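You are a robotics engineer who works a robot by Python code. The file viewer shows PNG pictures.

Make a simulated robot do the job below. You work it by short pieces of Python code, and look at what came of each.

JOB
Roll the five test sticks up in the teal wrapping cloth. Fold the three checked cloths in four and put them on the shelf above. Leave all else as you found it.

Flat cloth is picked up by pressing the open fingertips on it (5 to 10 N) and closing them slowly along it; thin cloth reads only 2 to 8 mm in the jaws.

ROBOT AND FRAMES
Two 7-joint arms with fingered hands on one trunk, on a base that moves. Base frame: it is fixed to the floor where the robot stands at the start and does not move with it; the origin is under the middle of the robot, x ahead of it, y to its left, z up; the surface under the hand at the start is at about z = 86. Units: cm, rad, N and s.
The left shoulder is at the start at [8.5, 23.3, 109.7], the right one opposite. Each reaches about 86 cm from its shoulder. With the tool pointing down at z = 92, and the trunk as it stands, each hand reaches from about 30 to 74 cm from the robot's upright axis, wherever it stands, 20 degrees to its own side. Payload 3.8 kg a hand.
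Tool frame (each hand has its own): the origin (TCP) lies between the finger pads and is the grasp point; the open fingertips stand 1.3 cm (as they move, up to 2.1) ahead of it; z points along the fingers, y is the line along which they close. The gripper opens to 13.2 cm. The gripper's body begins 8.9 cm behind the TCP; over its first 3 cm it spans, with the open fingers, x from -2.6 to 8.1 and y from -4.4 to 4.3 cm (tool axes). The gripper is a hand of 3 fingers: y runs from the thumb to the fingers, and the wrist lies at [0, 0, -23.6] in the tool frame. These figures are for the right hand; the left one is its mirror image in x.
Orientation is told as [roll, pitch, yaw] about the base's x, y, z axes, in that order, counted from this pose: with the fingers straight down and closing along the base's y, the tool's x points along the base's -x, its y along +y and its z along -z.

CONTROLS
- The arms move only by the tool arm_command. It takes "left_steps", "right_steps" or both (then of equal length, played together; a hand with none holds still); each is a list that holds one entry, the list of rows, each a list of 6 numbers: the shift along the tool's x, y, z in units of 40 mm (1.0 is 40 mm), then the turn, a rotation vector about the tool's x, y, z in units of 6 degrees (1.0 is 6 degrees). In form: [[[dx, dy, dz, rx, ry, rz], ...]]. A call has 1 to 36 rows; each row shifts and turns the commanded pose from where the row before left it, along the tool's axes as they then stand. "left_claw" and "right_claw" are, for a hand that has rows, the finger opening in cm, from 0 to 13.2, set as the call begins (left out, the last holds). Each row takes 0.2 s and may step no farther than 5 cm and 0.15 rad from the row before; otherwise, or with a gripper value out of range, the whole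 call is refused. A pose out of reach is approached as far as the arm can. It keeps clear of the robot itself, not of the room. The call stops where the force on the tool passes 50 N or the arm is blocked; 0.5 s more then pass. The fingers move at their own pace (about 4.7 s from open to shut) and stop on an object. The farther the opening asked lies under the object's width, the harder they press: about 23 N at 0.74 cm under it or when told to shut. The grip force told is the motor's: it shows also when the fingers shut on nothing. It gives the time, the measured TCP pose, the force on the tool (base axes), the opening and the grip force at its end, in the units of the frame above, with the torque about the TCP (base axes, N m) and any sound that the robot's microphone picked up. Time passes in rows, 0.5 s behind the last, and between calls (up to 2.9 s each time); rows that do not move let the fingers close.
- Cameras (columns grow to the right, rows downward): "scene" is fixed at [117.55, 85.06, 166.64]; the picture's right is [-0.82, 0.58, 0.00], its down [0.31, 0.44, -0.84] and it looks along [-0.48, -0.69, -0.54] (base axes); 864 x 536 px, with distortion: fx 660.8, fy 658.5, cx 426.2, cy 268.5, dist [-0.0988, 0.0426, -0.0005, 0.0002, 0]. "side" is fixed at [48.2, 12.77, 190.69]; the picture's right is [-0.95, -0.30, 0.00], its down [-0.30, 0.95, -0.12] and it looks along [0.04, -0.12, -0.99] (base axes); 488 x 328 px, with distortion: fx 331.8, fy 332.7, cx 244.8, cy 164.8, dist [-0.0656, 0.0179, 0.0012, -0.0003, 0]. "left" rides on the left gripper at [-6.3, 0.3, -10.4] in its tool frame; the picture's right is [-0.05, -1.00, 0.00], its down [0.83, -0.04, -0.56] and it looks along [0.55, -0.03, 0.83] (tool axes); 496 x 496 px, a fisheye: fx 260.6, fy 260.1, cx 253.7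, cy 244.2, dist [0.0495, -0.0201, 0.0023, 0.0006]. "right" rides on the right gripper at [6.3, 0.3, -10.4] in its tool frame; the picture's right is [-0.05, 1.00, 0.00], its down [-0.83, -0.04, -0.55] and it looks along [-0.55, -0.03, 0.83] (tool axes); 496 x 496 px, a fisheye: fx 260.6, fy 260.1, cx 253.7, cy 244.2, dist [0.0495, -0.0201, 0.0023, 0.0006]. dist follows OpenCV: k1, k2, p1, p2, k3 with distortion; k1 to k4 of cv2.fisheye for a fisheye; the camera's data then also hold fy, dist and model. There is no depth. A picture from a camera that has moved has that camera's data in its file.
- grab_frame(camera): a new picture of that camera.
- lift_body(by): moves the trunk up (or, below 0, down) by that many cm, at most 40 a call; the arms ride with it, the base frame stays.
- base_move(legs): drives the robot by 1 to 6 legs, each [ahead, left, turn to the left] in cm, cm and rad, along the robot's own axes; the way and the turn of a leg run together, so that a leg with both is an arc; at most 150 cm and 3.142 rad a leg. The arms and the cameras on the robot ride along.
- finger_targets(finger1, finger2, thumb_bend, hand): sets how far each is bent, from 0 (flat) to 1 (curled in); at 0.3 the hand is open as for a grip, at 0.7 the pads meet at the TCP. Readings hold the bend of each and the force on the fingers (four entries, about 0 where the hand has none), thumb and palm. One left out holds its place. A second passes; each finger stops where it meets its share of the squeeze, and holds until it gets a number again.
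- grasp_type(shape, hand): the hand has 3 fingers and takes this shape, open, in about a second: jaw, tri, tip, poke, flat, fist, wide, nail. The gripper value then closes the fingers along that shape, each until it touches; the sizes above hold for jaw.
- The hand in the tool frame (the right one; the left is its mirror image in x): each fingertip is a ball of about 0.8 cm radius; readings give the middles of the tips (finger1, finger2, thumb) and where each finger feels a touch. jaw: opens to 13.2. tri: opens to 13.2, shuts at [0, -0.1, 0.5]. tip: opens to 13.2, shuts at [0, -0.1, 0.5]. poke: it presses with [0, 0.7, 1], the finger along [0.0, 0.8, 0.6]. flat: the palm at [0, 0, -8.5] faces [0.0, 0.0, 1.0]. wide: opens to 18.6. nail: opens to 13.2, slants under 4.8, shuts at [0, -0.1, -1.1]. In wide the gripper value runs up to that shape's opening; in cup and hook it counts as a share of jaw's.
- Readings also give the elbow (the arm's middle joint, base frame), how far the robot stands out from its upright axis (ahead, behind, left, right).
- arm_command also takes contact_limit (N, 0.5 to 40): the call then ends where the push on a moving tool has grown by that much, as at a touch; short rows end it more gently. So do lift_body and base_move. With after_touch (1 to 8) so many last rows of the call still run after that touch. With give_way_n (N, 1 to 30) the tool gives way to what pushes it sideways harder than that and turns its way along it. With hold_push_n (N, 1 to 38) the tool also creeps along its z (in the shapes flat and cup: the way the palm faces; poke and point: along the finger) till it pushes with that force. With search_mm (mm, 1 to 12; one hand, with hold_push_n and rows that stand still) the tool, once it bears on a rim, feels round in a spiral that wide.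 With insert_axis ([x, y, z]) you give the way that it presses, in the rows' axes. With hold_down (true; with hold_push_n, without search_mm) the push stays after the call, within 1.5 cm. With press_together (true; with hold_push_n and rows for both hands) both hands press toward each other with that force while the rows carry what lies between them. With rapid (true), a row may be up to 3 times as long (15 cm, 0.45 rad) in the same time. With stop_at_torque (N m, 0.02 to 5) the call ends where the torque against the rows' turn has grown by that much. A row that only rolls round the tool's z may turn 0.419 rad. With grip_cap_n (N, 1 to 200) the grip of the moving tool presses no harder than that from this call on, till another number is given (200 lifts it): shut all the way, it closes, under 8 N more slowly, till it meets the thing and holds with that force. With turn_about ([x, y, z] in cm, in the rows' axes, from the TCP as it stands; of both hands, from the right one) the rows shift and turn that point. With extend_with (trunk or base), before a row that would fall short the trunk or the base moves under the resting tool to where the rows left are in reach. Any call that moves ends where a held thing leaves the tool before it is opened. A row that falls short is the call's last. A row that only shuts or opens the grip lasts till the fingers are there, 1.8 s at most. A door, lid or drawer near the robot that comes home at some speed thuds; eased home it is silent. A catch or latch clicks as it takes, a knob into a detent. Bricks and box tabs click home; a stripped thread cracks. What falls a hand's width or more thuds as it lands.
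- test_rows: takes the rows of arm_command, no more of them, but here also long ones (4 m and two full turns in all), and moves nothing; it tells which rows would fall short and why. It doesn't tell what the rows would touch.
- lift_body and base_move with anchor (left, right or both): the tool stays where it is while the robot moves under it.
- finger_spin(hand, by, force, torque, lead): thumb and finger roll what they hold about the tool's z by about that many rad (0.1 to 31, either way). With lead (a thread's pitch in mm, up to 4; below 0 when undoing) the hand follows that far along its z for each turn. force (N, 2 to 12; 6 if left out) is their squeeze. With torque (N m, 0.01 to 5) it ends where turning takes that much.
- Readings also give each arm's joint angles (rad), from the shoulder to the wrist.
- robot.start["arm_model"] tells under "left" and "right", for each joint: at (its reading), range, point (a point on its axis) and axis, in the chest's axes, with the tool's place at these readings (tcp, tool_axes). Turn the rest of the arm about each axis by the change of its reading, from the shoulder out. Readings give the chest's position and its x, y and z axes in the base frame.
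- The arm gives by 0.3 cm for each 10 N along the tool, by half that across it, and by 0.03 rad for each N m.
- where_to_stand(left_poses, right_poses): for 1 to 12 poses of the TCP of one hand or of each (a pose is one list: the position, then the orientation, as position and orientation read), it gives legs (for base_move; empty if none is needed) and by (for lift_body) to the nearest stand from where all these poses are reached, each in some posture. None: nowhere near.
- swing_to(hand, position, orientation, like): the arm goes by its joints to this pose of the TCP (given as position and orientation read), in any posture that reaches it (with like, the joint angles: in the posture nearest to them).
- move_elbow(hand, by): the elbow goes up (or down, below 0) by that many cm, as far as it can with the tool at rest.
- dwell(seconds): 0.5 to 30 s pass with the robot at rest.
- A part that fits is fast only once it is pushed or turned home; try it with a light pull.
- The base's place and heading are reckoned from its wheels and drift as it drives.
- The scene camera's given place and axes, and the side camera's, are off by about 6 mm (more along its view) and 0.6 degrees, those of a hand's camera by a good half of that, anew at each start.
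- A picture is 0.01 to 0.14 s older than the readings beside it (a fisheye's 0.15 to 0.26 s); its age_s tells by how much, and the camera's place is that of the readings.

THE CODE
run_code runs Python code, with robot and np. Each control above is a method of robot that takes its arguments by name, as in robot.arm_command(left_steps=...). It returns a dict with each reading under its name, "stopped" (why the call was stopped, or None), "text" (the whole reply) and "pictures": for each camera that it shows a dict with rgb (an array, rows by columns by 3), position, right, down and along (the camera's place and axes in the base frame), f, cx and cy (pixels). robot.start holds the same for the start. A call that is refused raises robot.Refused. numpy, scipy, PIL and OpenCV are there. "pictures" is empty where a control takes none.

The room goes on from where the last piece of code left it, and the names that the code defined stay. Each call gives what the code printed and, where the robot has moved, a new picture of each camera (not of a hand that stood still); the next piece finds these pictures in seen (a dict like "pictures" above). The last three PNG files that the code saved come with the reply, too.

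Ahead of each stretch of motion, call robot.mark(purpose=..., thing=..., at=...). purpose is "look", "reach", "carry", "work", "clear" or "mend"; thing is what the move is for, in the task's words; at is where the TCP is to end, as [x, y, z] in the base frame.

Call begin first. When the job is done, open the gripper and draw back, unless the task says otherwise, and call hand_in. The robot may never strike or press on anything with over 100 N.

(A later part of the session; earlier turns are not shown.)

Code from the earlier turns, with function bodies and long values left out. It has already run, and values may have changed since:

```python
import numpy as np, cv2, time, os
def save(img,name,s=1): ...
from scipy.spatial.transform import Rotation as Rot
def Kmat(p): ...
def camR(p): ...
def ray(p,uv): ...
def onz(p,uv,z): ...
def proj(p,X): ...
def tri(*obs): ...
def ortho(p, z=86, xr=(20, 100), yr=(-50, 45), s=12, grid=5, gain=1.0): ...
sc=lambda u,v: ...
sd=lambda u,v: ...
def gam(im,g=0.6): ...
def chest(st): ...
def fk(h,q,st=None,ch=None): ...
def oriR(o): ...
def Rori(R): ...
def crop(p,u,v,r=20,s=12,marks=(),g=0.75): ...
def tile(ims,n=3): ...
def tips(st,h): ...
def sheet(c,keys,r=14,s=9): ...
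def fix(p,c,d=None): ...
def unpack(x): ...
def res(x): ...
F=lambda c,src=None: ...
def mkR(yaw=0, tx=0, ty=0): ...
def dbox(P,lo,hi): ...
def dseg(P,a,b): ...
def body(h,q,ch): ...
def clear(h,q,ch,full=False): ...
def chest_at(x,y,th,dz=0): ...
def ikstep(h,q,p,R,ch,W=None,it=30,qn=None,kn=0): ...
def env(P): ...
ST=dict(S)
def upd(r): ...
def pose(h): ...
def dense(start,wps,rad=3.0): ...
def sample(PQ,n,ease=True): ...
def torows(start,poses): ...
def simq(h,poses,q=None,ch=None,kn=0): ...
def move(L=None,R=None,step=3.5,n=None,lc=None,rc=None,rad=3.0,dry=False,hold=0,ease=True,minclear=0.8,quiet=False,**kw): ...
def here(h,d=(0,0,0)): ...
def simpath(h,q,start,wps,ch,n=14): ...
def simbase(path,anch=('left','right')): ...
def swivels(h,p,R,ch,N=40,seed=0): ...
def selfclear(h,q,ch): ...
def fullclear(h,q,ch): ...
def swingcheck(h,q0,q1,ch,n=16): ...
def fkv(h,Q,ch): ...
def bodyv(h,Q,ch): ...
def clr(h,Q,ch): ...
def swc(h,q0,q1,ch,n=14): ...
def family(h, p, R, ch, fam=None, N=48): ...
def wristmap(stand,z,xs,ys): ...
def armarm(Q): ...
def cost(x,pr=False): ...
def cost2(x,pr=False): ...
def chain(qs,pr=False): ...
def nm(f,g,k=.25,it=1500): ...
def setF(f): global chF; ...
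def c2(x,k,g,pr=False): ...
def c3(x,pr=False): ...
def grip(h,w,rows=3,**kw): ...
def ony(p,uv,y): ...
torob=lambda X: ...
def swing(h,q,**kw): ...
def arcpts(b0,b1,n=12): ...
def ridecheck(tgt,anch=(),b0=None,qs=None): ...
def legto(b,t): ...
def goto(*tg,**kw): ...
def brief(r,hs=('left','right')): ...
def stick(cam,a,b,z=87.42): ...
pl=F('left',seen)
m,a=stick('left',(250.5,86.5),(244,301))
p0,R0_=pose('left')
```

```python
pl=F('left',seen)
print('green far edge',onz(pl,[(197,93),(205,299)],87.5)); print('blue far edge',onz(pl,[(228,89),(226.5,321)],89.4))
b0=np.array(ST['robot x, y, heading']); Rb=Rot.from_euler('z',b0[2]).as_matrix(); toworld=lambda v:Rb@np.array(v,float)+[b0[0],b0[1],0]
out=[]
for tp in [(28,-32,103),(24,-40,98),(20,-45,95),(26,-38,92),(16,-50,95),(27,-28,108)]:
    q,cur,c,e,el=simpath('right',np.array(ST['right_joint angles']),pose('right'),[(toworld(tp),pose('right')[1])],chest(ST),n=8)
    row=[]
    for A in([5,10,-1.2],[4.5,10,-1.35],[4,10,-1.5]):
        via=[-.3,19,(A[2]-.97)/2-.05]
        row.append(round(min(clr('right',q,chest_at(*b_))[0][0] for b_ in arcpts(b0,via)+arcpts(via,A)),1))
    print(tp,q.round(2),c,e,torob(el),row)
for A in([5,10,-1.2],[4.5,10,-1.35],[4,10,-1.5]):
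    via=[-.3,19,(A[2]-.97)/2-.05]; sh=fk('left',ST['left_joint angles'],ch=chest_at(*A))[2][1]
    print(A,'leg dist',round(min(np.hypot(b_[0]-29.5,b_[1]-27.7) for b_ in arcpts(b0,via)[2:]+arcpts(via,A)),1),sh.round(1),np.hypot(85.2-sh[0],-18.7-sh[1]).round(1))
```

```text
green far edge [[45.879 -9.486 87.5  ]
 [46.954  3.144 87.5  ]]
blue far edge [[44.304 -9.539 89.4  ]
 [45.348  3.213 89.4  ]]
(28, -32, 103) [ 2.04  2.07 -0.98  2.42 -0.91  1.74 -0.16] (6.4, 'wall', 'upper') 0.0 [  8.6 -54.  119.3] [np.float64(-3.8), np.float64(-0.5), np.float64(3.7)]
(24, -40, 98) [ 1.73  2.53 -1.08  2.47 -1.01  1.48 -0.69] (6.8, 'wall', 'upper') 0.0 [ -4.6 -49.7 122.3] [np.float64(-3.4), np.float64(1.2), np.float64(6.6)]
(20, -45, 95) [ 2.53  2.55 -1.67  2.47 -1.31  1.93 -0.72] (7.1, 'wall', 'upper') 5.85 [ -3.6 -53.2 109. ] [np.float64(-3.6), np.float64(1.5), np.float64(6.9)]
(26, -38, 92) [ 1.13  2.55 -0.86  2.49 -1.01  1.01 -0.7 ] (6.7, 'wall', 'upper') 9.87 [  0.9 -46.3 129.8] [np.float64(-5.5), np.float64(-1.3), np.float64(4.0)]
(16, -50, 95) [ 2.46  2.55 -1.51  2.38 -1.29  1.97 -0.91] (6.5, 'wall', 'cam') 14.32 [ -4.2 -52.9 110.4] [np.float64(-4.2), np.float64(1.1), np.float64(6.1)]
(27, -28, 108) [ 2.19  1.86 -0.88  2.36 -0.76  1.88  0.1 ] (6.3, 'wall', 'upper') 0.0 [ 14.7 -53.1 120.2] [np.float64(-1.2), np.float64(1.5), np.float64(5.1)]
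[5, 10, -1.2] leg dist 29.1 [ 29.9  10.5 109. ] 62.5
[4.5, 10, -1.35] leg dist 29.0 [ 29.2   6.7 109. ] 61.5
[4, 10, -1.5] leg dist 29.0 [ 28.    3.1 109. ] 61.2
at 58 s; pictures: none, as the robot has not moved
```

```python
move(L=[((44.22,-3.1,88.78),mkR(-94.5))],n=2,ease=False)
robot.mark(purpose='clear',thing='blue test stick',at=[44.2,-3.1,92])
grip('left',2.8,rows=2)
robot.mark(purpose='reach',thing='yellow and red test sticks',at=[85.2,-18.7,87.5])
move(L=[here('left',(0,0,4.5)),((63,-5,97),mkR(-95))],R=[(toworld((27,-28,108)),pose('right')[1])],lc=2.8,rc=5,rad=2)
A=[3,11.5,-1.5]; via=[-.6,20,-1.27]
qs=ridecheck(via,anch=('left',)); qs=ridecheck(A,anch=('left',),b0=via,qs=qs)
ch=chest_at(*A); q=qs['left']; cur=pose('left')
for nm_,w in [('pair',[((80,-15,96),mkR(-97,3,-8)),((85.2,-18.7,92),mkR(-97,3,-8)),((85.2,-18.7,87.6),mkR(-97,3,-8))])]:
    q,cur,c,e,el=simpath('left',q,cur,w,ch); print('  ',nm_,q.round(2),c,e,el)
```

```text
t 58.6 stopped: None
  left [44.22 -3.08 88.81] [  0.    0.1 -94.6] F [0.0, 0.0, 0.2] w 1.05 gf 11.9 elb [ 55.  25. 116.] q [ 2.02  1.23 -1.46  1.88 -1.39  1.45 -1.17] (10.3, 'table', 'hand')
t 59.9 stopped: None
  left [44.21 -3.09 88.79] [  0.    0.  -94.6] F [-0.1, 0.1, 0.4] w 2.89 gf 0.2 elb [ 55.  25. 116.] q [ 2.02  1.23 -1.46  1.88 -1.4   1.45 -1.17] (10.3, 'table', 'hand')
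t 62.4 stopped: None
  left [63.08 -4.95 96.99] [ -0.1   0.  -95.1] F [-0.1, 0.2, 0.1] w 2.87 gf 0.0 elb [ 55.  23. 117.] q [ 2.08  1.2  -1.42  1.14 -1.36  1.68 -1.85] (9.0, 'shelf', 'fore')
  right [ -7.31 -11.18 107.98] [-0.7  0.5 97.2] F [-0.1, -0.2, -0.3] w 4.96 gf 0.1 elb [-35. -15. 120.] q [ 2.17  1.86 -0.86  2.36 -0.76  1.87  0.09] (11.5, 'wall', 'upper')
  left [8.7 8.7 8.7 8.7 8.7 8.7 8.7 8.7 8.7 8.7 8.7 8.7 8.7] [63.  -5.2 96.5] [ 1.96  1.95 -1.44  1.62 -1.29  1.63 -1.84]
  right [11.2 11.4 11.7 11.7 11.4 11.  10.7 10.5 10.2 10.   9.8  9.7  9.5] [-19.4 -14.3 107.6] [ 2.17  1.86 -0.86  2.36 -0.76  1.87  0.09]
  left [8.7 8.7 8.7 8.7 8.7 8.7 8.7 8.7 8.7 8.7 8.7 8.3 6.2] [62.5 -7.4 96.7] [ 2.04  2.55 -1.53  1.98 -1.31  1.69 -1.87]
  right [9.5 9.2 9.  8.7 8.4 8.1 7.9 7.6 7.4 7.1 6.9 6.7 6.5] [-23.1 -17.6 107.6] [ 2.17  1.86 -0.86  2.36 -0.76  1.87  0.09]
   pair [ 1.92  1.84 -2.19  0.68 -0.72  1.24 -2.7 ] (1.1, 'shelf', 'fore') 2.31 [ 58.3  -0.7 115.3]
at 62 s; pictures: scene, right, left, side
```

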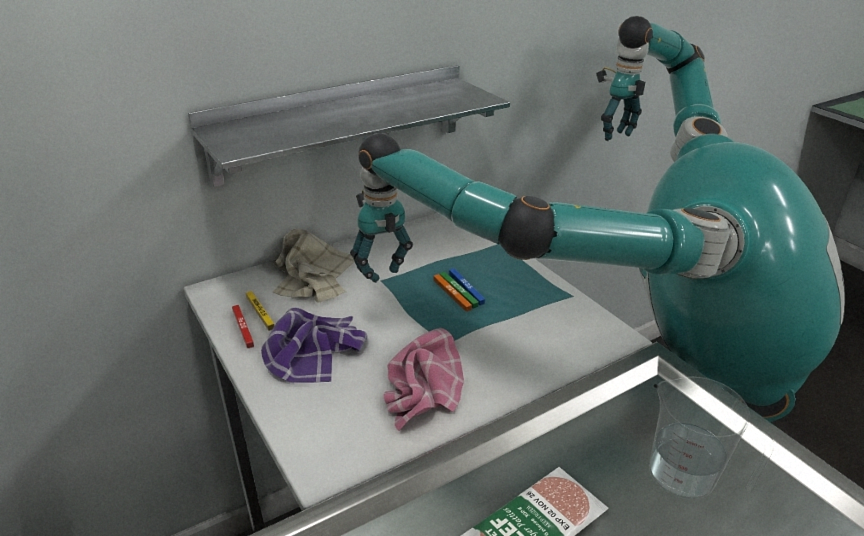

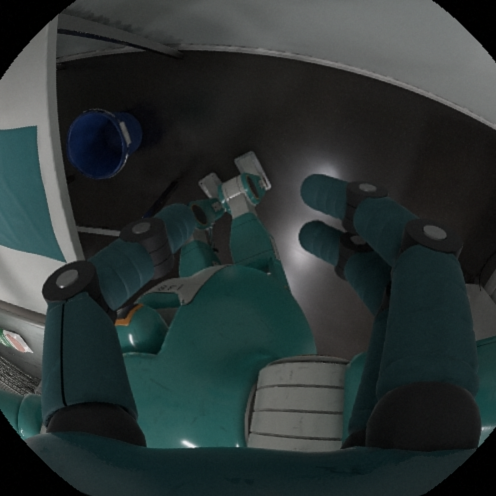

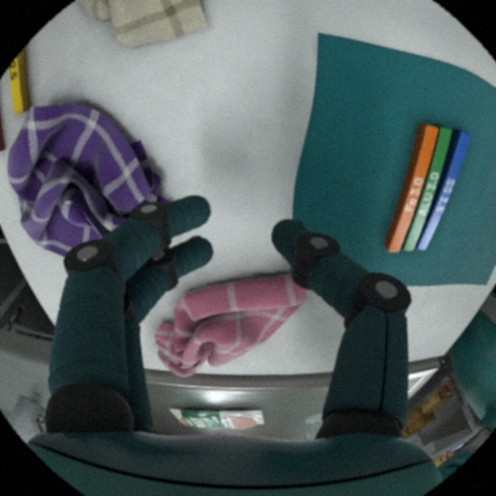

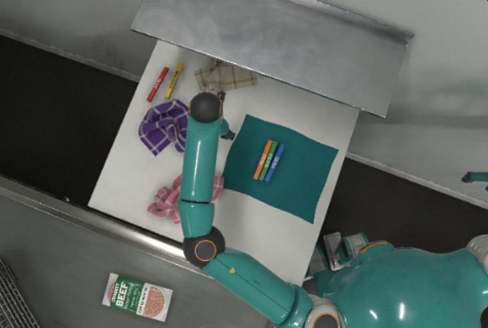

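```python
for A,via in(([3.5,11,-1.4],[-.6,20,-1.2]),([4,11,-1.35],[-.6,20,-1.2])):
    print(A,'leg',round(min(np.hypot(b_[0]-29.5,b_[1]-27.7) for b_ in arcpts(ST['robot x, y, heading'],via)[1:]+arcpts(via,A)),1))
    qs=ridecheck(via,anch=('left',)); qs=ridecheck(A,anch=('left',),b0=via,qs=qs)
    ch=chest_at(*A); q=qs['left']; cur=pose('left')
    for nm_,w in [('hover',[((78,-13,95),mkR(-97,3,-14)),((85.2,-18.7,91),mkR(-97,3,-14))]),('pair',[((85.2,-18.7,87.6),mkR(-97,2,-9))])]:
        q,cur,c,e,el=simpath('left',q,cur,w,ch); print('  ',nm_,q.round(2),c,e,el)
print([np.round(np.hypot(b_[0]-29.5,b_[1]-27.7),1) for b_ in arcpts(ST['robot x, y, heading'],via)])
```

```text
[3.5, 11, -1.4] leg 29.0
  left [8.7 8.7 8.7 8.7 8.7 8.7 8.7 8.7 8.7 8.7 8.7 8.7 8.7] [63.  -5.2 96.5] [ 1.98  1.83 -1.43  1.58 -1.3   1.63 -1.83]
  right [11.2 11.2 11.3 11.4 11.2 10.8 10.4 10.   9.6  9.3  9.   8.7  8.4] [-16.9 -15.5 107.6] [ 2.17  1.86 -0.86  2.36 -0.76  1.87  0.09]
  left [8.7 8.7 8.7 8.7 8.7 8.7 8.7 8.7 8.7 8.7 8.7 8.7 8.7] [63.  -5.2 96.5] [ 1.96  2.47 -1.48  2.   -1.25  1.62 -1.87]
  right [8.4 7.9 7.5 7.1 6.7 6.2 5.8 5.4 5.  4.6 4.2 3.9 3.5] [-19.6 -20.6 107.6] [ 2.17  1.86 -0.86  2.36 -0.76  1.87  0.09]
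   hover [ 1.96  1.84 -1.94  0.8  -0.9   1.25 -2.6 ] (3.7, 'shelf', 'fore') 0.0 [ 59.5   4.1 116.1]
   pair [ 1.86  1.74 -1.99  0.7  -0.81  1.26 -2.64] (3.7, 'shelf', 'fore') 0.0 [ 59.5   1.1 114.7]
[4, 11, -1.35] leg 29.0
  left [8.7 8.7 8.7 8.7 8.7 8.7 8.7 8.7 8.7 8.7 8.7 8.7 8.7] [63.  -5.2 96.5] [ 1.98  1.83 -1.43  1.58 -1.3   1.63 -1.83]
  right [11.2 11.2 11.3 11.4 11.2 10.8 10.4 10.   9.6  9.3  9.   8.7  8.4] [-16.9 -15.5 107.6] [ 2.17  1.86 -0.86  2.36 -0.76  1.87  0.09]
  left [8.7 8.7 8.7 8.7 8.7 8.7 8.7 8.7 8.7 8.7 8.7 8.7 8.7] [63.  -5.2 96.5] [ 1.97  2.39 -1.47  2.   -1.25  1.62 -1.82]
  right [8.4 7.9 7.4 6.9 6.4 5.9 5.4 4.9 4.4 3.9 3.4 2.9 2.4] [-17.5 -21.7 107.6] [ 2.17  1.86 -0.86  2.36 -0.76  1.87  0.09]
   hover [ 1.92  1.79 -1.83  0.83 -0.95  1.26 -2.55] (3.7, 'shelf', 'fore') 0.0 [ 60.3   5.2 115.9]
   pair [ 1.83  1.69 -1.87  0.72 -0.9   1.27 -2.58] (3.7, 'shelf', 'fore') 0.0 [ 60.2   2.3 114.4]
[np.float64(29.0), np.float64(29.0), np.float64(29.1), np.float64(29.2), np.float64(29.3), np.float64(29.5), np.float64(29.6), np.float64(29.8), np.float64(30.0), np.float64(30.3), np.float64(30.5), np.float64(30.8), np.float64(31.1)]
at 62 s; pictures: none, as the robot has not moved
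```

```python
A=[3.2,11,-1.42]; via=[-1.4,20,-1.2]
r=goto(via,A,anchor='left')
```

```text
base [ 3.06  11.18  -1.414] chest [3.71, 7.5, 108.32]
t 67.4 stopped: None
  left [63.04 -4.44 97.  ] [ -0.3   0.1 -94.5] F [-0.5, 0.3, -0.3] w 2.86 gf 0.1 elb [ 54.  24. 117.] q [ 2.01  2.5  -1.5   1.98 -1.27  1.66 -1.87] (9.5, 'shelf', 'fore')
  right [-20.4  -19.89 107.96] [-0.7  0.4 71.9] F [-0.1, -0.3, -0.5] w 5.0 gf 0.0 elb [-47. -12. 120.] q [ 2.17  1.86 -0.86  2.36 -0.76  1.88  0.1 ] (4.2, 'wall', 'cam')
at 67 s; pictures: scene, right, left, side
```

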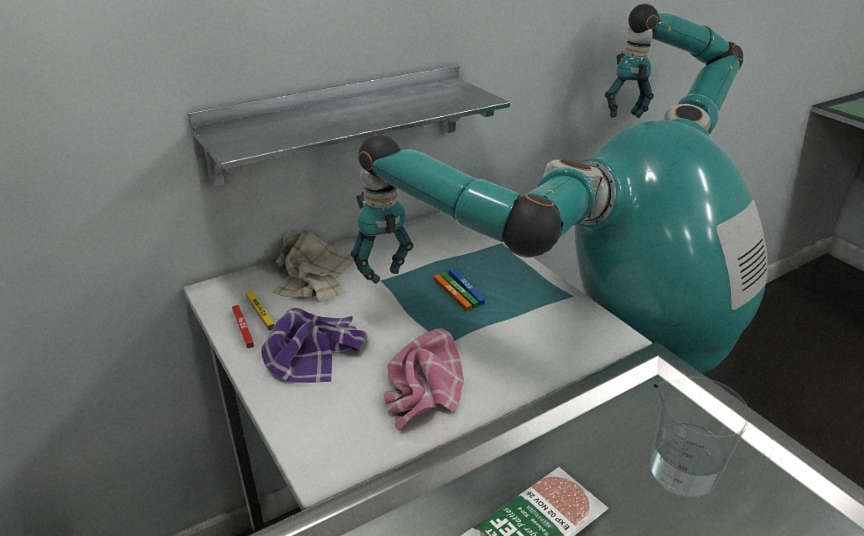

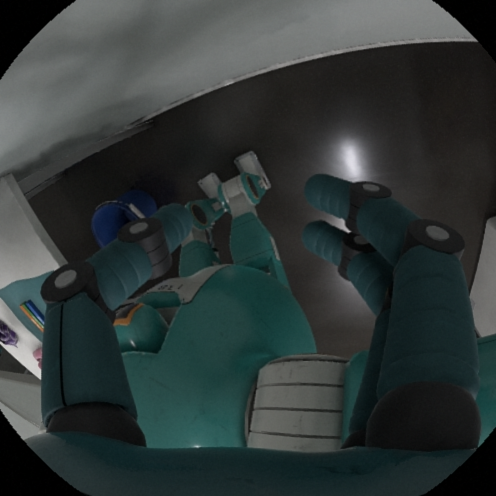

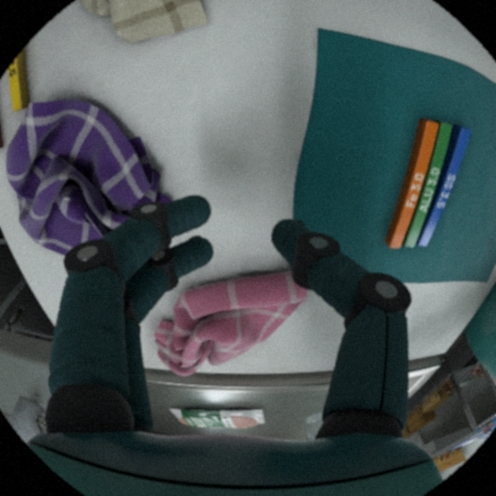

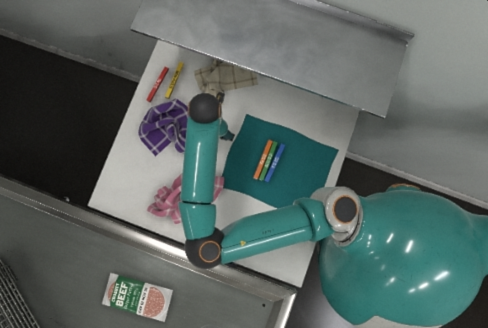

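```python
move(L=[((78,-13,95.5),mkR(-97,3,-14)),((85.3,-18.3,90.6),mkR(-97,2.5,-12))],lc=7.8)
```

```text
t 69.7 stopped: None
  left [ 85.35 -18.34  90.6 ] [  3.9 -11.7 -97.7] F [-0.4, -0.1, -0.2] w 7.68 gf 0.0 elb [ 59.   2. 116.] q [ 1.91  1.8  -1.95  0.7  -0.84  1.3  -2.66] (3.5, 'shelf', 'fore')
at 70 s; pictures: scene, left, side
```

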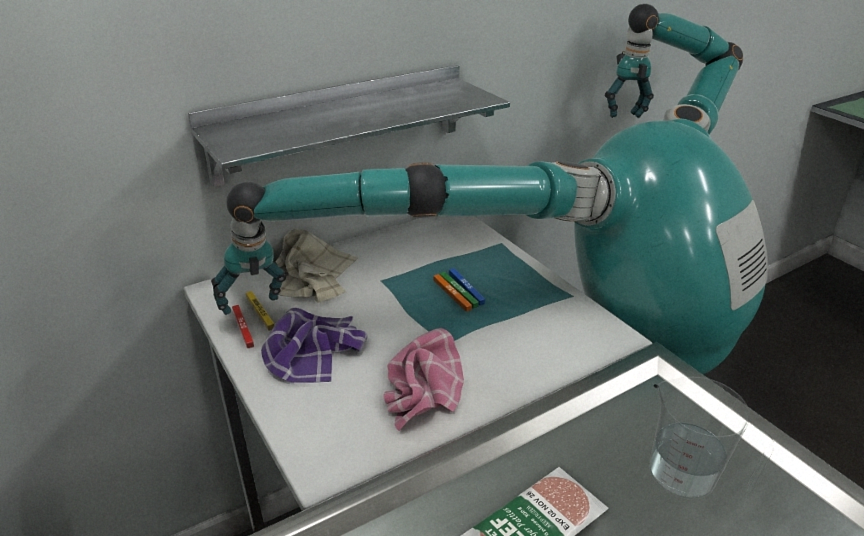

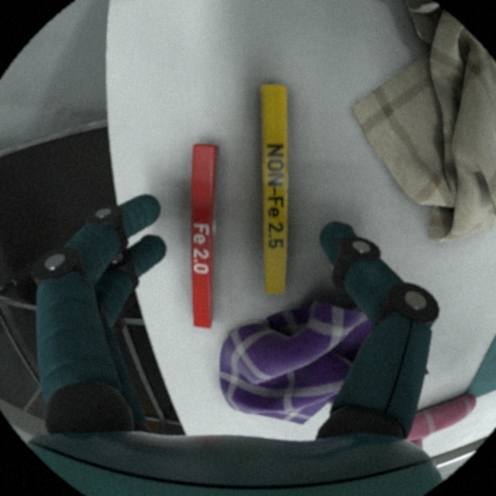

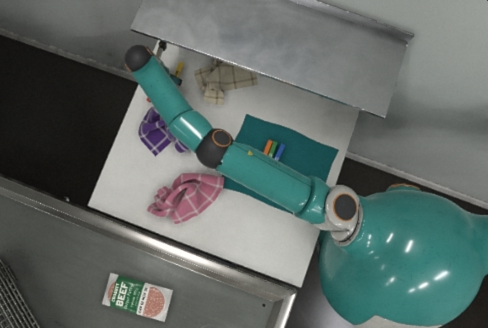

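```python
m1,a1=stick('left',(203.5,145),(201.5,326)); m2,a2=stick('left',(274.5,86),(276,293))
m=(m1+m2)/2; a=(a1+a2)/2
Rg=mkR(a,1.0,-9)
tp=np.array(ST['left_fingertips'])@Rg.T; zg=86.0+.8+.12-tp[:,2].min(); print('z',zg,tp[:,2]+zg)
tg=np.array([m[0],m[1],zg])-np.r_[(Rg@[0,0,.5])[:2],0]
move(L=[(tg,Rg)],n=4,dry=True)
r=move(L=[(tg,Rg)],n=4,contact_limit=3)
r=grip('left',0,rows=10,grip_cap_n=12); print(ST['left_fingertips'],r.get('left_touch'),ST['left_finger forces'])
```

```text
ends [[87.28, -22.67], [89.23, -10.28]] mid [ 88.25 -16.48  87.42] len 12.54 ang -98.9
ends [[83.14, -25.62], [83.68, -13.01]] mid [ 83.41 -19.31  87.42] len 12.62 ang -92.5
z 87.45958955988105 [87.307 86.943 86.92 ]
sim left rows 4 clear (3.8, 'shelf', 'fore') err 0.0 q [ 1.76  1.69 -1.98  0.54 -0.69  1.32 -2.72] elb [ 58.9  -0.5 113.4]
{'stopped': None, 'every row is in reach': ''}
t 71.9 stopped: stopped in row 4 (left hand): the force on the tool changed by as much as was asked; the commanded pose now lies on the row's line, as far along as the tool got
  left [ 85.8  -17.81  87.51] [  2.3  -8.7 -95.8] F [-0.3, -0.1, 0.0] w 7.68 gf 0.1 elb [ 59.  -0. 114.] q [ 1.76  1.7  -1.97  0.57 -0.72  1.31 -2.7 ] (5.2, 'shelf', 'fore')
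t 78.9 stopped: None
  left [ 85.8  -17.81  87.5 ] [  2.3  -8.7 -95.9] F [-0.4, 0.2, -0.5] w 2.36 gf 11.5 elb [ 59.  -0. 114.] q [ 1.76  1.7  -1.97  0.57 -0.72  1.31 -2.7 ] (5.2, 'shelf', 'fore')
[[-1.15, 2.02, 0.53], [1.21, 2.04, 0.53], [-0.05, -2.02, 0.48]] [[-1.07, 1.41, 0.52], [1.21, 1.46, 0.59], [-0.01, -1.29, 0.43]] [5.1, 5.6, 0.0, 0.1, 10.7, 0.0]
at 79 s; pictures: scene, left, side
```

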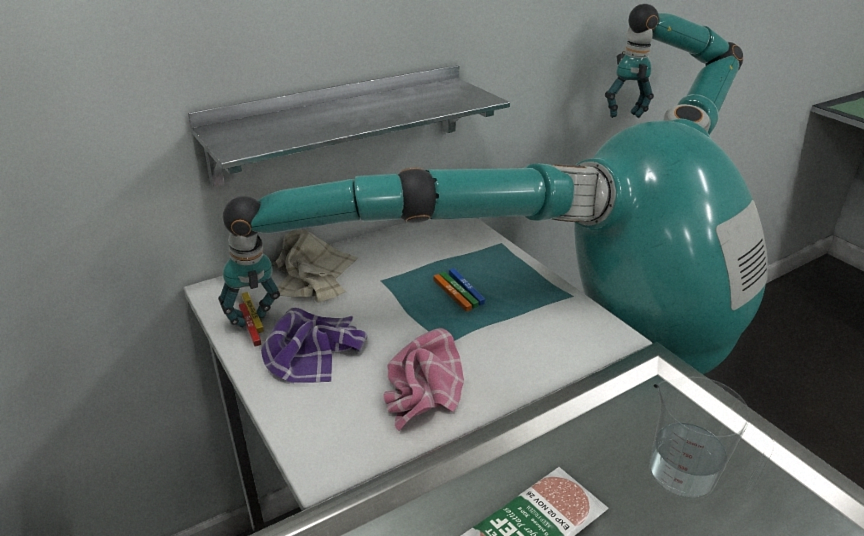

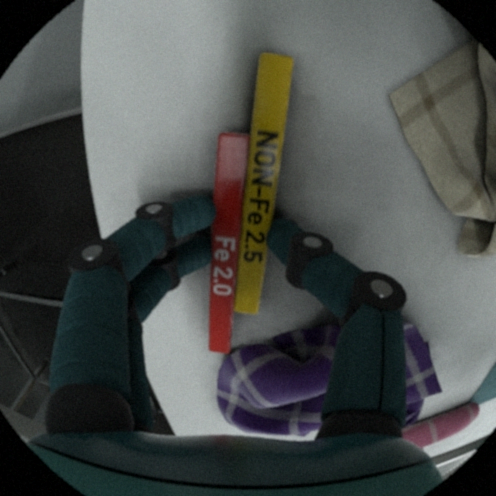

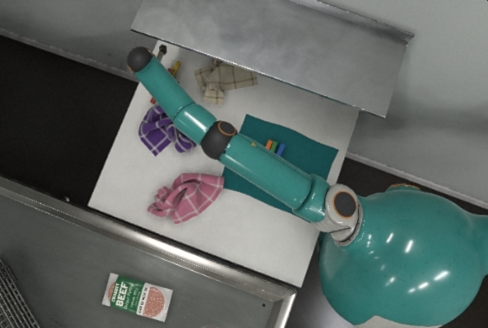

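```python
p0,Rg=pose('left'); pl=F('left',seen)
Ey=onz(pl,[(276.5,55),(247,312)],87.42); Er=onz(pl,[(234,134),(219.5,351)],87.42); print(Ey,Er)
PAIR=dict(c=Rg.T@((Ey.mean(0)+Er.mean(0))/2-[0,0,1.42]-p0),R=Rg.copy(),ang=np.degrees(np.arctan2(*(Ey[0]-Ey[1]+Er[0]-Er[1])[1::-1])),p0=p0.copy()); print(PAIR)
robot.mark(purpose='carry',thing='yellow and red test sticks',at=[45.9,-3.2,89])
move(L=[((85.3,-17.5,91),mkR(-96,3,-9)),((83,-15,95),mkR(-96,4,-10)),((63,-5,97),mkR(-96,1,-9))],rad=2,step=3)
```

```text
[[ 83.777 -25.741  87.42 ]
 [ 85.679 -13.061  87.42 ]] [[ 85.701 -22.401  87.42 ]
 [ 87.645  -9.789  87.42 ]]
{'c': array([ 0.278, -0.164,  1.47 ]), 'R': array([[ 0.102,  0.995,  0.024],
       [ 0.983, -0.097, -0.155],
       [-0.151,  0.04 , -0.988]]), 'ang': np.float64(-98.64520955855826), 'p0': array([ 85.8 , -17.81,  87.5 ])}
sim left rows 12 clear (2.8, 'shelf', 'fore') err 2.47 q [ 2.22  2.55 -1.59  2.04 -1.35  1.63 -1.88] elb [ 54.   24.7 113.5]
t 84.9 stopped: None
  left [62.95 -4.98 97.08] [  1.8  -8.9 -95.9] F [0.0, 0.8, -0.6] w 2.36 gf 12.1 elb [ 57.  23. 104.] q [-0.38  1.23  1.39  1.99 -1.49  1.99 -1.77] (9.9, 'shelf', 'cam')
at 85 s; pictures: scene, left, side
```

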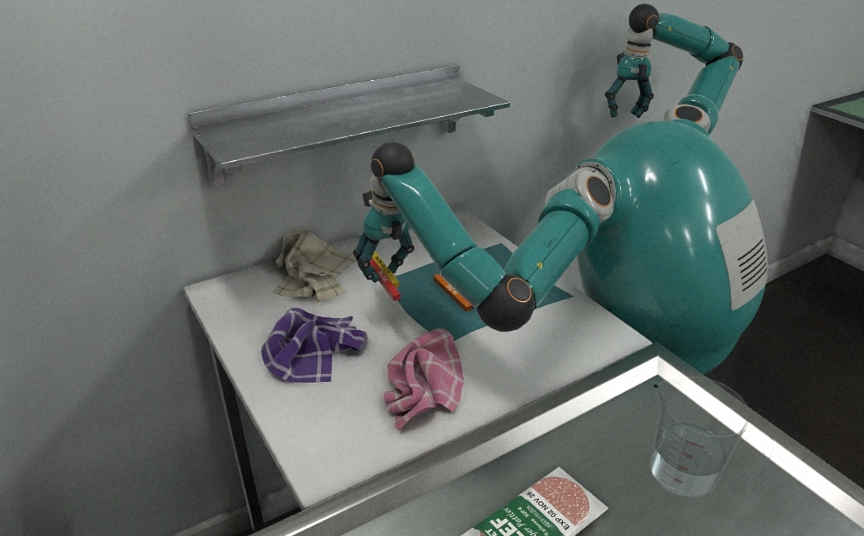

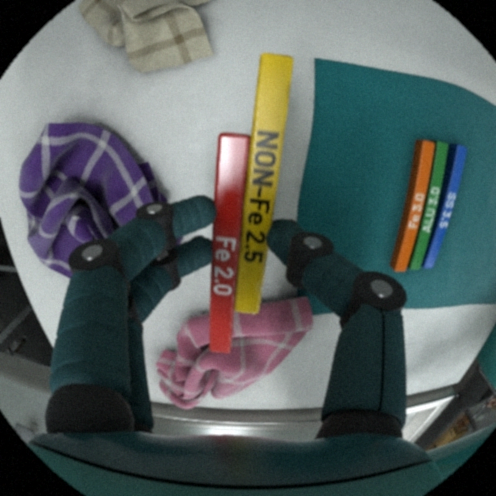

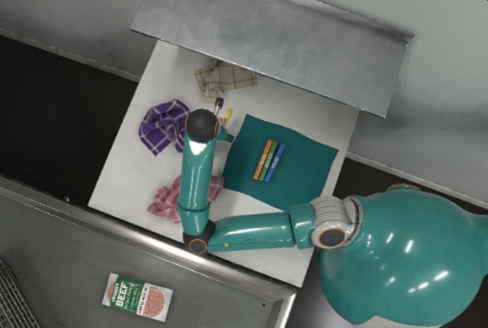

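```python
via=[-1.6,20,-1.2]; B3=[-.8,27,-.95]; RS=[-.3,30,-.45]
qs=ridecheck(via,anch=('left',)); qs=ridecheck(B3,anch=('left',),b0=via,qs=qs); print(fk('left',qs['left'],ch=chest_at(*B3))[2][3])
print([np.round(np.hypot(b_[0]-29.5,b_[1]-27.7),1) for b_ in arcpts(ST['robot x, y, heading'],via,5)+arcpts(via,B3,5)+arcpts(B3,RS,5)])
ch=chest_at(*B3); Rp=Rot.from_euler('z',-94.5-PAIR['ang'],degrees=True).as_matrix()@PAIR['R']
q,cur,c,e,el=simpath('left',qs['left'],pose('left'),[((46,-3,94),Rp),((46,-3,89),Rp)],ch); print(q.round(2),c,e,el)
q,cur,c,e,el=simpath('left',q,cur,[((46,-3,93),Rp),((53,5,95),mkR(0,0,-5))],ch); print(q.round(2),c,e,el)
qs2=ridecheck(RS,anch=('left',),b0=B3,qs={'left':q,'right':qs['right']})
```

```text
left [9.4 9.4 9.4 9.4 9.4 9.4 9.4 9.4 9.4 9.4 9.4 9.4 9.4] [62.9 -5.2 97.1] [-0.31  1.93  0.85  1.53 -1.24  1.48 -1.89]
  right [4.1 4.4 4.8 5.1 5.5 5.8 6.2 6.5 6.9 7.3 7.7 8.1 8.5] [-18.  -15.5 108. ] [ 2.17  1.86 -0.86  2.36 -0.75  1.88  0.1 ]
  left [ 9.4  9.4  9.4  9.4  9.4  9.4  9.4  9.4  9.4  9.4  9.4  9.4 10.1] [65.2 -3.1 97.8] [-0.95  2.55  1.51  0.99 -1.22  1.46 -1.97]
  right [ 8.5  8.7  9.   9.3  9.7 10.  10.4 10.8 11.  10.9 10.7 10.6 10.5] [ -7.9 -11.4 108. ] [ 2.17  1.86 -0.86  2.36 -0.75  1.88  0.1 ]
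[ 50.935  27.708 118.008]
[np.float64(31.2), np.float64(30.9), np.float64(30.9), np.float64(31.1), np.float64(31.4), np.float64(32.0), np.float64(32.0), np.float64(31.4), np.float64(31.0), np.float64(30.6), np.float64(30.4), np.float64(30.3), np.float64(30.3), np.float64(30.1), np.float64(29.9), np.float64(29.8), np.float64(29.8), np.float64(29.9)]
[-1.01  2.49  1.52  1.77 -1.42  1.25 -1.26] (10.4, 'table', 'hand') 3.32 [ 51.7  29.4 117.1]
[-0.89  2.26  1.48  1.73 -1.25  1.44  0.06] (12.5, 'table', 'hand') 0.0 [ 52.1  36.9 119. ]
  left [7.  7.  7.  7.  7.1 7.9 8.6 9.2 9.5 9.5 9.6 9.7 9.9] [ 65.8  25.  101.4] [-0.93  2.55  1.67  1.33 -1.34  1.39  0.12]
  right [10.5  9.5  8.5  7.6  6.8  6.1  5.4  4.9  4.5  4.1  3.9  3.7  3.6] [ 11.9  -7.1 108. ] [ 2.17  1.86 -0.86  2.36 -0.75  1.88  0.1 ]
at 85 s; pictures: none, as the robot has not moved
```

```python
r=goto(via,anchor='left')
qc=np.array(ST['left_joint angles']); chF=chest(ST)
for tp in [(46.2,-3,94),(54,-4,95)]:
  for q in family('left',tp,Rp,chF): print(tp,q.round(2),fk('left',q,ST)[2][3].round(0),np.round(swc('left',qc,q,chF,20),1))
```

```text
base [-1.32  19.82  -1.205] chest [-0.1, 16.49, 108.18]
t 89.8 stopped: None
  left [63.01 -5.18 97.08] [  2.   -8.9 -96. ] F [-0.3, 0.1, -0.5] w 2.36 gf 12.0 elb [ 54.  27. 118.] q [-0.27  1.93  0.8   1.53 -1.24  1.47 -1.88] (9.8, 'shelf', 'cam')
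  right [-17.93 -15.31 107.96] [-0.7  0.5 84.1] F [-0.1, -0.1, -0.4] w 5.0 gf 0.0 elb [-46. -13. 120.] q [ 2.17  1.86 -0.86  2.36 -0.75  1.88  0.1 ] (8.6, 'wall', 'cam')
(46.2, -3, 94) [ 2.15  2.01 -1.54  2.3  -1.36  1.4  -1.22] [ 53.  29. 118.] [ 1.3  0.   6.3 21. ]
(46.2, -3, 94) [ 1.45  2.04 -0.87  2.28 -1.28  1.32 -1.25] [ 53.  30. 120.] [ 2.1  0.   6.3 21. ]
(46.2, -3, 94) [ 2.66  2.02 -2.05  2.29 -1.41  1.45 -1.22] [ 54.  29. 116.] [ 0.8  0.   6.3 21. ]
(54, -4, 95) [ 2.13  2.01 -1.57  2.04 -1.34  1.42 -1.49] [ 53.  30. 118.] [ 0.7  0.   7.3 21. ]
(54, -4, 95) [ 1.26  2.05 -0.76  2.02 -1.23  1.32 -1.53] [ 52.  29. 120.] [ 1.6  0.   7.3 20.9]
(54, -4, 95) [ 2.64  2.02 -2.06  2.03 -1.4   1.47 -1.48] [ 54.  29. 116.] [ 1.2  0.   7.3 21. ]
at 90 s; pictures: scene, right, side
```

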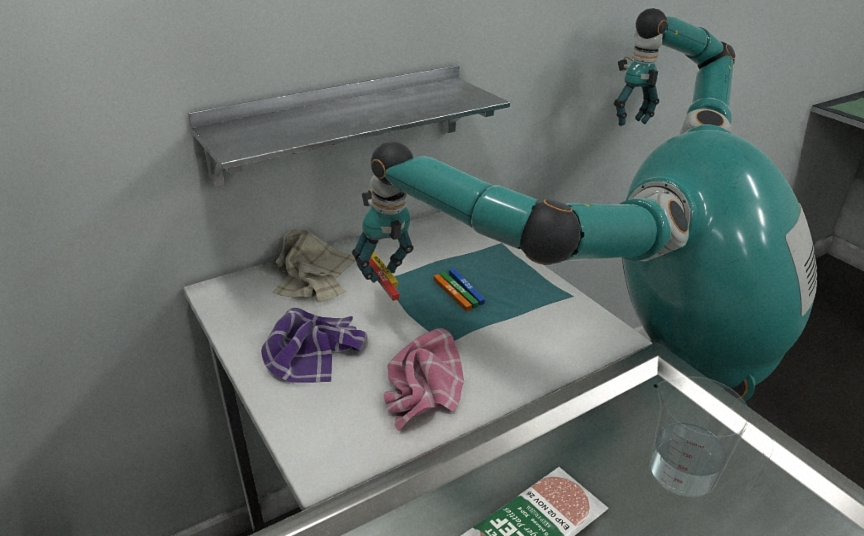

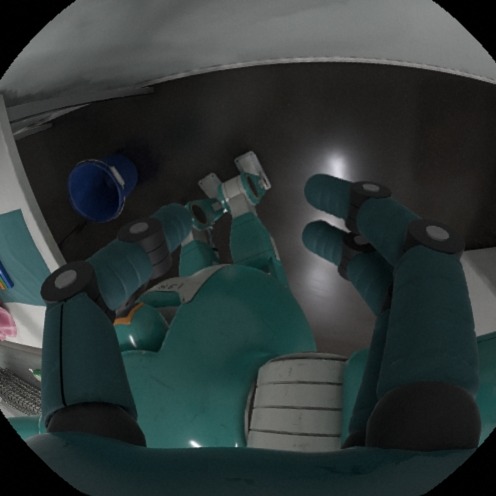

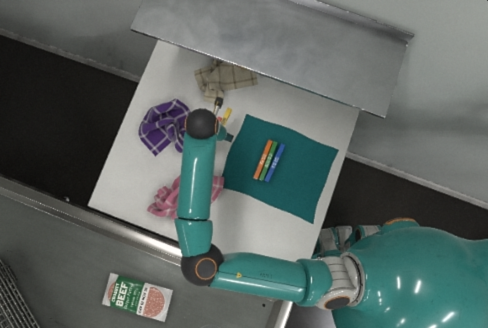

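```python
def swingp(h,p,R,like):
    r=upd(robot.swing_to(hand=h,position=[float(v) for v in p],orientation=[float(v) for v in Rori(R)],like=[float(v) for v in like])); brief(r,(h,)); return r
r=swingp('left',(46.2,-2.8,92.5),Rp,[2.05,2.01,-1.46,2.3,-1.36,1.38,-1.22])
```

```text
t 96.6 stopped: None
  left [46.17 -2.76 92.51] [  2.4  -8.5 -91.6] F [-0.2, 0.2, -0.3] w 2.35 gf 11.2 elb [ 53.  30. 118.] q [ 1.85  2.02 -1.3   2.32 -1.36  1.33 -1.22] (13.9, 'table', 'hand')
at 97 s; pictures: scene, left, side
```

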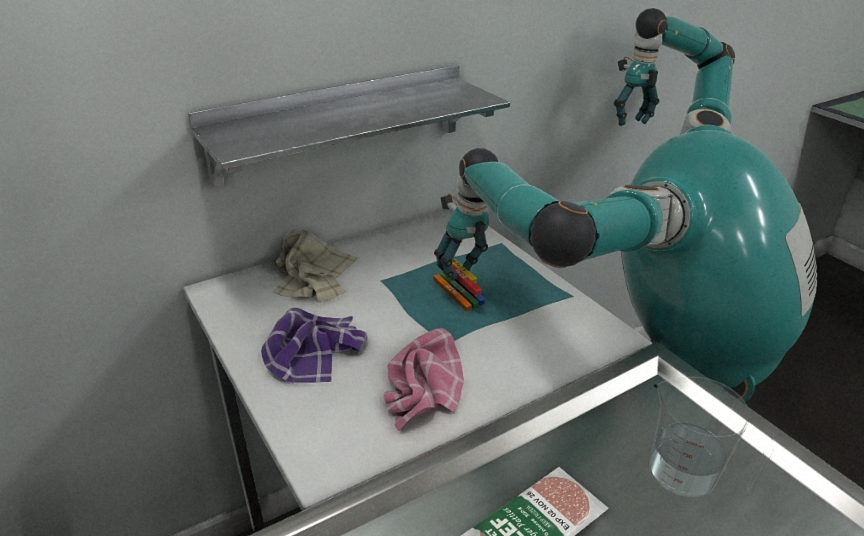

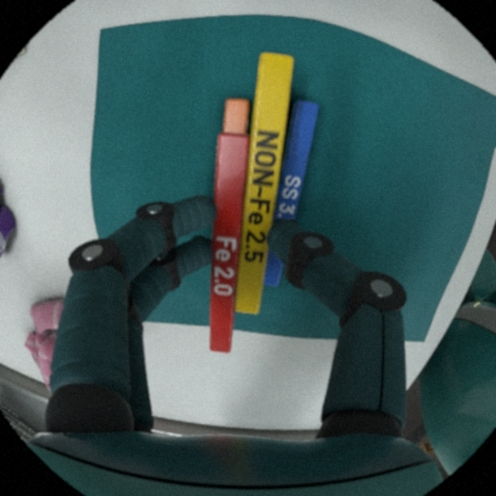

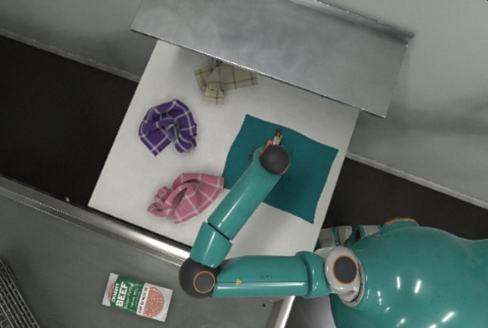

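```python
pl=F('left',seen); E=onz(pl,[(237.5,99.5),(308,101.5),(277,286),(319.5,102.5)],87.5); print(E)
d=E[2]-E[3]; ang=np.degrees(np.arctan2(-d[1],-d[0])); u=d/np.linalg.norm(d); cen=(E[0]+E[1])/2+u*6.35; print(ang,cen)
Rp=Rot.from_euler('z',ang-PAIR['ang'],degrees=True).as_matrix()@PAIR['R']
tg=cen-Rp@PAIR['c']; print(tg)
r=move(L=[((tg[0],tg[1],89.7),Rp)],n=3)
r=move(L=[((tg[0],tg[1],88.5),Rp)],n=4,ease=False,contact_limit=2)
```

```text
[[46.744 -9.338 87.5  ]
 [42.557 -9.419 87.5  ]
 [43.672  3.487 87.5  ]
 [41.854 -9.425 87.5  ]]
-98.0112421257498 [45.535 -3.09  87.5  ]
[45.636 -3.151 89.   ]
t 99.6 stopped: None
  left [45.69 -3.18 89.61] [  2.1  -8.8 -95.4] F [-0.3, -0.1, -0.4] w 2.35 gf 12.5 elb [ 53.  29. 118.] q [ 1.79  2.   -1.34  2.33 -1.43  1.24 -1.26] (11.0, 'table', 'hand')
t 101.1 stopped: stopped in row 4 (left hand): the force on the tool changed by as much as was asked; the commanded pose now lies on the row's line, as far along as the tool got
  left [45.61 -3.2  88.95] [  2.2  -8.8 -95.3] F [-0.3, 0.4, 0.6] w 2.35 gf 11.4 elb [ 53.  29. 118.] q [ 1.78  1.99 -1.35  2.34 -1.44  1.22 -1.25] (10.3, 'table', 'hand')
at 101 s; pictures: scene, left, side
```

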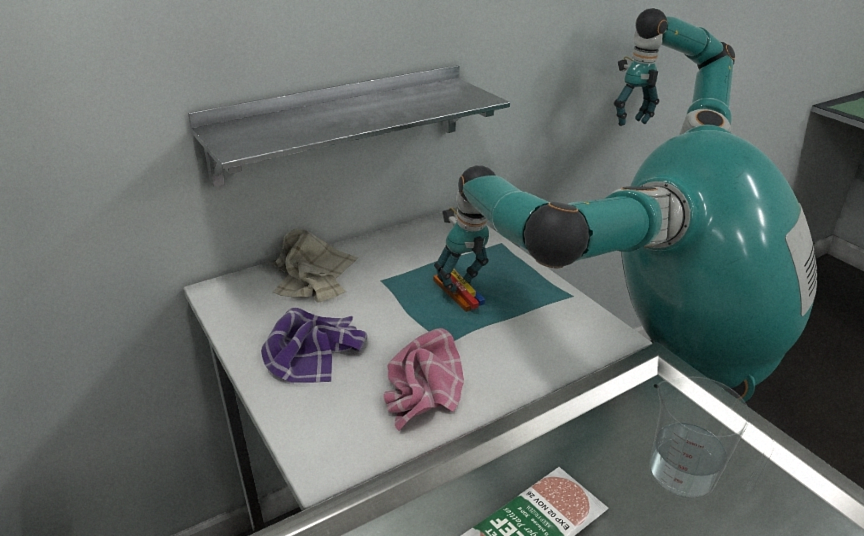

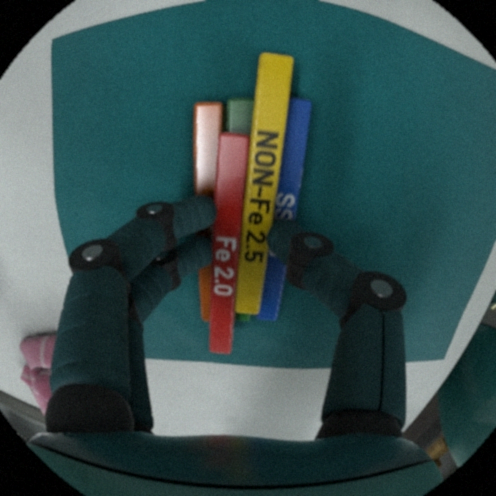

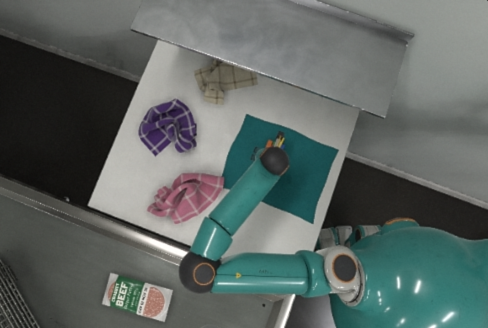

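```python
robot.mark(purpose='clear',thing='yellow and red test sticks',at=[53,3,95])
grip('left',4.2,rows=2)
move(L=[here('left',(0,0,4)),((53,3,95),mkR(-45,0,-4))],rad=2)
def simelbow(h,q,dz,ch):
    q=np.array(q); p,R,pts,_=fk(h,q,ch=ch); z0=pts[3][2]
    for _ in range(200):
        t,Rt,pts,ax=fk(h,q,ch=ch)
        if abs(pts[3][2]-z0-dz)<.2: break
        J=np.vstack([np.cross(ax,t-pts).T/30,ax.T]); n=np.linalg.svd(J)[2][-1]; g=(np.cross(ax[:3],pts[3]-pts[:3])[:,2]@n[:3])
        q,e=ikstep(h,q+n*.02*np.sign(g*(z0+dz-pts[3][2])),p,R,ch)
    return q
RS=[-.3,30,-.45]; via2=[-1.2,28,-.85]
qs=ridecheck(via2,anch=('left',)); qs=ridecheck(RS,anch=('left',),b0=via2,qs=qs); ch=chest_at(*RS)
for de in (0,-6,-10):
    q=qs['right']; cur=fk('right',q,ch=ch)[:2]; print('de',de)
    for nm_,w in [('in',[((28,6,97),mkR(110,10)),((48,-2,93),mkR(90,8))]),('elbow',None),('hover',[((56,-10.3,91),mkR(86,4,-3))]),('down',[((56,-10.3,87.4),mkR(86,3,-3))]),('flap',[((54,-10.2,92.5),mkR(86,5)),((48,-9.7,94),mkR(86,15)),((42,-9.2,90),mkR(86,30))]),('up',[((38,-5,94),mkR(86,20)),((46,-3.3,94),mkR(86,-20)),((46,-3.3,88.5),mkR(86,-25))]),('roll',[((43,-3.3,89.5),mkR(86,60))])]:
        if w is None: q=simelbow('right',q,de,ch); continue
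        q,cur,c,e,el=simpath('right',q,cur,w,ch); print('  ',nm_,q.round(2),c,e,el)
```

```text
t 102.6 stopped: None
  left [45.61 -3.2  88.93] [  2.2  -8.8 -95.3] F [-0.4, 0.2, 0.1] w 4.22 gf 0.0 elb [ 53.  29. 118.] q [ 1.78  1.99 -1.35  2.34 -1.44  1.22 -1.25] (10.3, 'table', 'hand')
t 105.0 stopped: None
  left [53.05  3.04 95.05] [ -2.8  -3.  -44.9] F [-0.4, -0.1, -0.1] w 4.18 gf 0.1 elb [ 51.  34. 119.] q [ 1.8   2.19 -1.28  2.14 -1.22  1.44 -0.77] (16.2, 'table', 'upper')
  left [7.4 7.4 7.4 7.4 7.4 7.4 7.4 7.4 7.4 7.4 7.4 7.4 7.4] [53.2  2.5 95.2] [ 1.95  1.28 -1.22  1.66 -1.39  1.61 -0.67]
  right [ 8.4  8.6  8.9  9.2  9.6 10.  10.1  9.7  9.4  9.1  8.9  8.7  8.5] [ -4.5 -10.9 108.1] [ 2.17  1.86 -0.85  2.36 -0.75  1.89  0.1 ]
  left [7.4 7.4 7.4 7.4 7.4 7.4 7.4 7.4 7.4 7.4 7.4 7.4 7.4] [53.2  2.5 95.2] [ 2.14  0.54 -1.27  1.05 -1.46  1.63 -0.93]
  right [8.5 7.8 7.1 6.5 5.9 5.4 5.  4.6 4.3 4.  3.8 3.7 3.6] [ 11.8  -7.1 108.1] [ 2.17  1.86 -0.85  2.36 -0.75  1.89  0.1 ]
de 0
   in [ 2.04  0.9  -1.28  1.55 -1.51  1.53  0.66] (-0.9, 'shelf', 'fore') 0.0 [ 19.5 -17.9 113.9]
   hover [ 2.06  0.65 -1.34  0.83 -1.54  1.57  0.26] (-0.3, 'shelf', 'fore') 0.0 [ 24.6 -11.8 112.5]
   down [ 2.01  0.62 -1.36  0.81 -1.56  1.53  0.25] (2.1, 'shelf', 'upper') 0.0 [ 25.  -11.5 110.7]
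   flap [ 1.79  1.37 -1.24  2.1  -1.84  1.11  0.87] (-2.1, 'brk', 'fore') 0.0 [  5.5 -26.  112.3]
   up [ 2.05  0.52 -1.43  0.81 -1.32  1.95  0.36] (-1.7, 'shelf', 'fore') 0.0 [ 26.5  -8.5 110.8]
   roll [ 1.54  1.34 -1.27  2.41 -2.84  1.    1.5 ] (1.2, 'brk', 'fore') 0.0 [  4.5 -26.5 107. ]
de -6
   in [ 2.04  0.9  -1.28  1.55 -1.51  1.53  0.66] (-0.9, 'shelf', 'fore') 0.0 [ 19.5 -17.9 113.9]
   hover [ 1.96  0.6  -1.04  0.83 -1.8   1.69  0.24] (3.0, 'brk', 'fore') 0.0 [ 25.  -11.6 109.6]
   down [ 1.91  0.58 -1.06  0.81 -1.82  1.65  0.24] (4.1, 'brk', 'fore') 0.0 [ 25.1 -11.3 107.9]
   flap [ 1.46  1.25 -0.8   2.09 -1.92  1.34  0.79] (0.6, 'brk', 'fore') 0.0 [  5.9 -26.  105.4]
   up [ 2.02  0.52 -1.35  0.81 -1.38  1.98  0.37] (1.3, 'brk', 'fore') 0.0 [ 26.5  -8.6 110.1]
   roll [ 1.45  1.32 -1.17  2.41 -2.81  1.02  1.44] (1.9, 'brk', 'fore') 0.0 [  4.1 -26.5 105.4]
de -10
   in [ 2.04  0.9  -1.28  1.55 -1.51  1.53  0.66] (-0.9, 'shelf', 'fore') 0.0 [ 19.5 -17.9 113.9]
   hover [ 1.89  0.56 -0.84  0.83 -1.99  1.78  0.22] (5.2, 'shelf', 'fore') 0.0 [ 25.3 -11.  107.7]
   down [ 1.85  0.53 -0.85  0.81 -2.01  1.73  0.21] (5.3, 'shelf', 'fore') 0.0 [ 25.3 -10.7 106. ]
   flap [ 1.28  1.08 -0.51  2.08 -2.02  1.55  0.7 ] (2.5, 'brk', 'fore') 0.0 [  7.  -24.5  99.2]
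   up [ 2.02  0.52 -1.35  0.81 -1.39  1.98  0.37] (2.1, 'brk', 'fore') 0.0 [ 26.5  -8.6 110. ]
   roll [ 1.44  1.31 -1.16  2.41 -2.81  1.02  1.43] (2.0, 'brk', 'fore') 0.0 [  4.  -26.5 105.3]
at 105 s; pictures: scene, left, side
```

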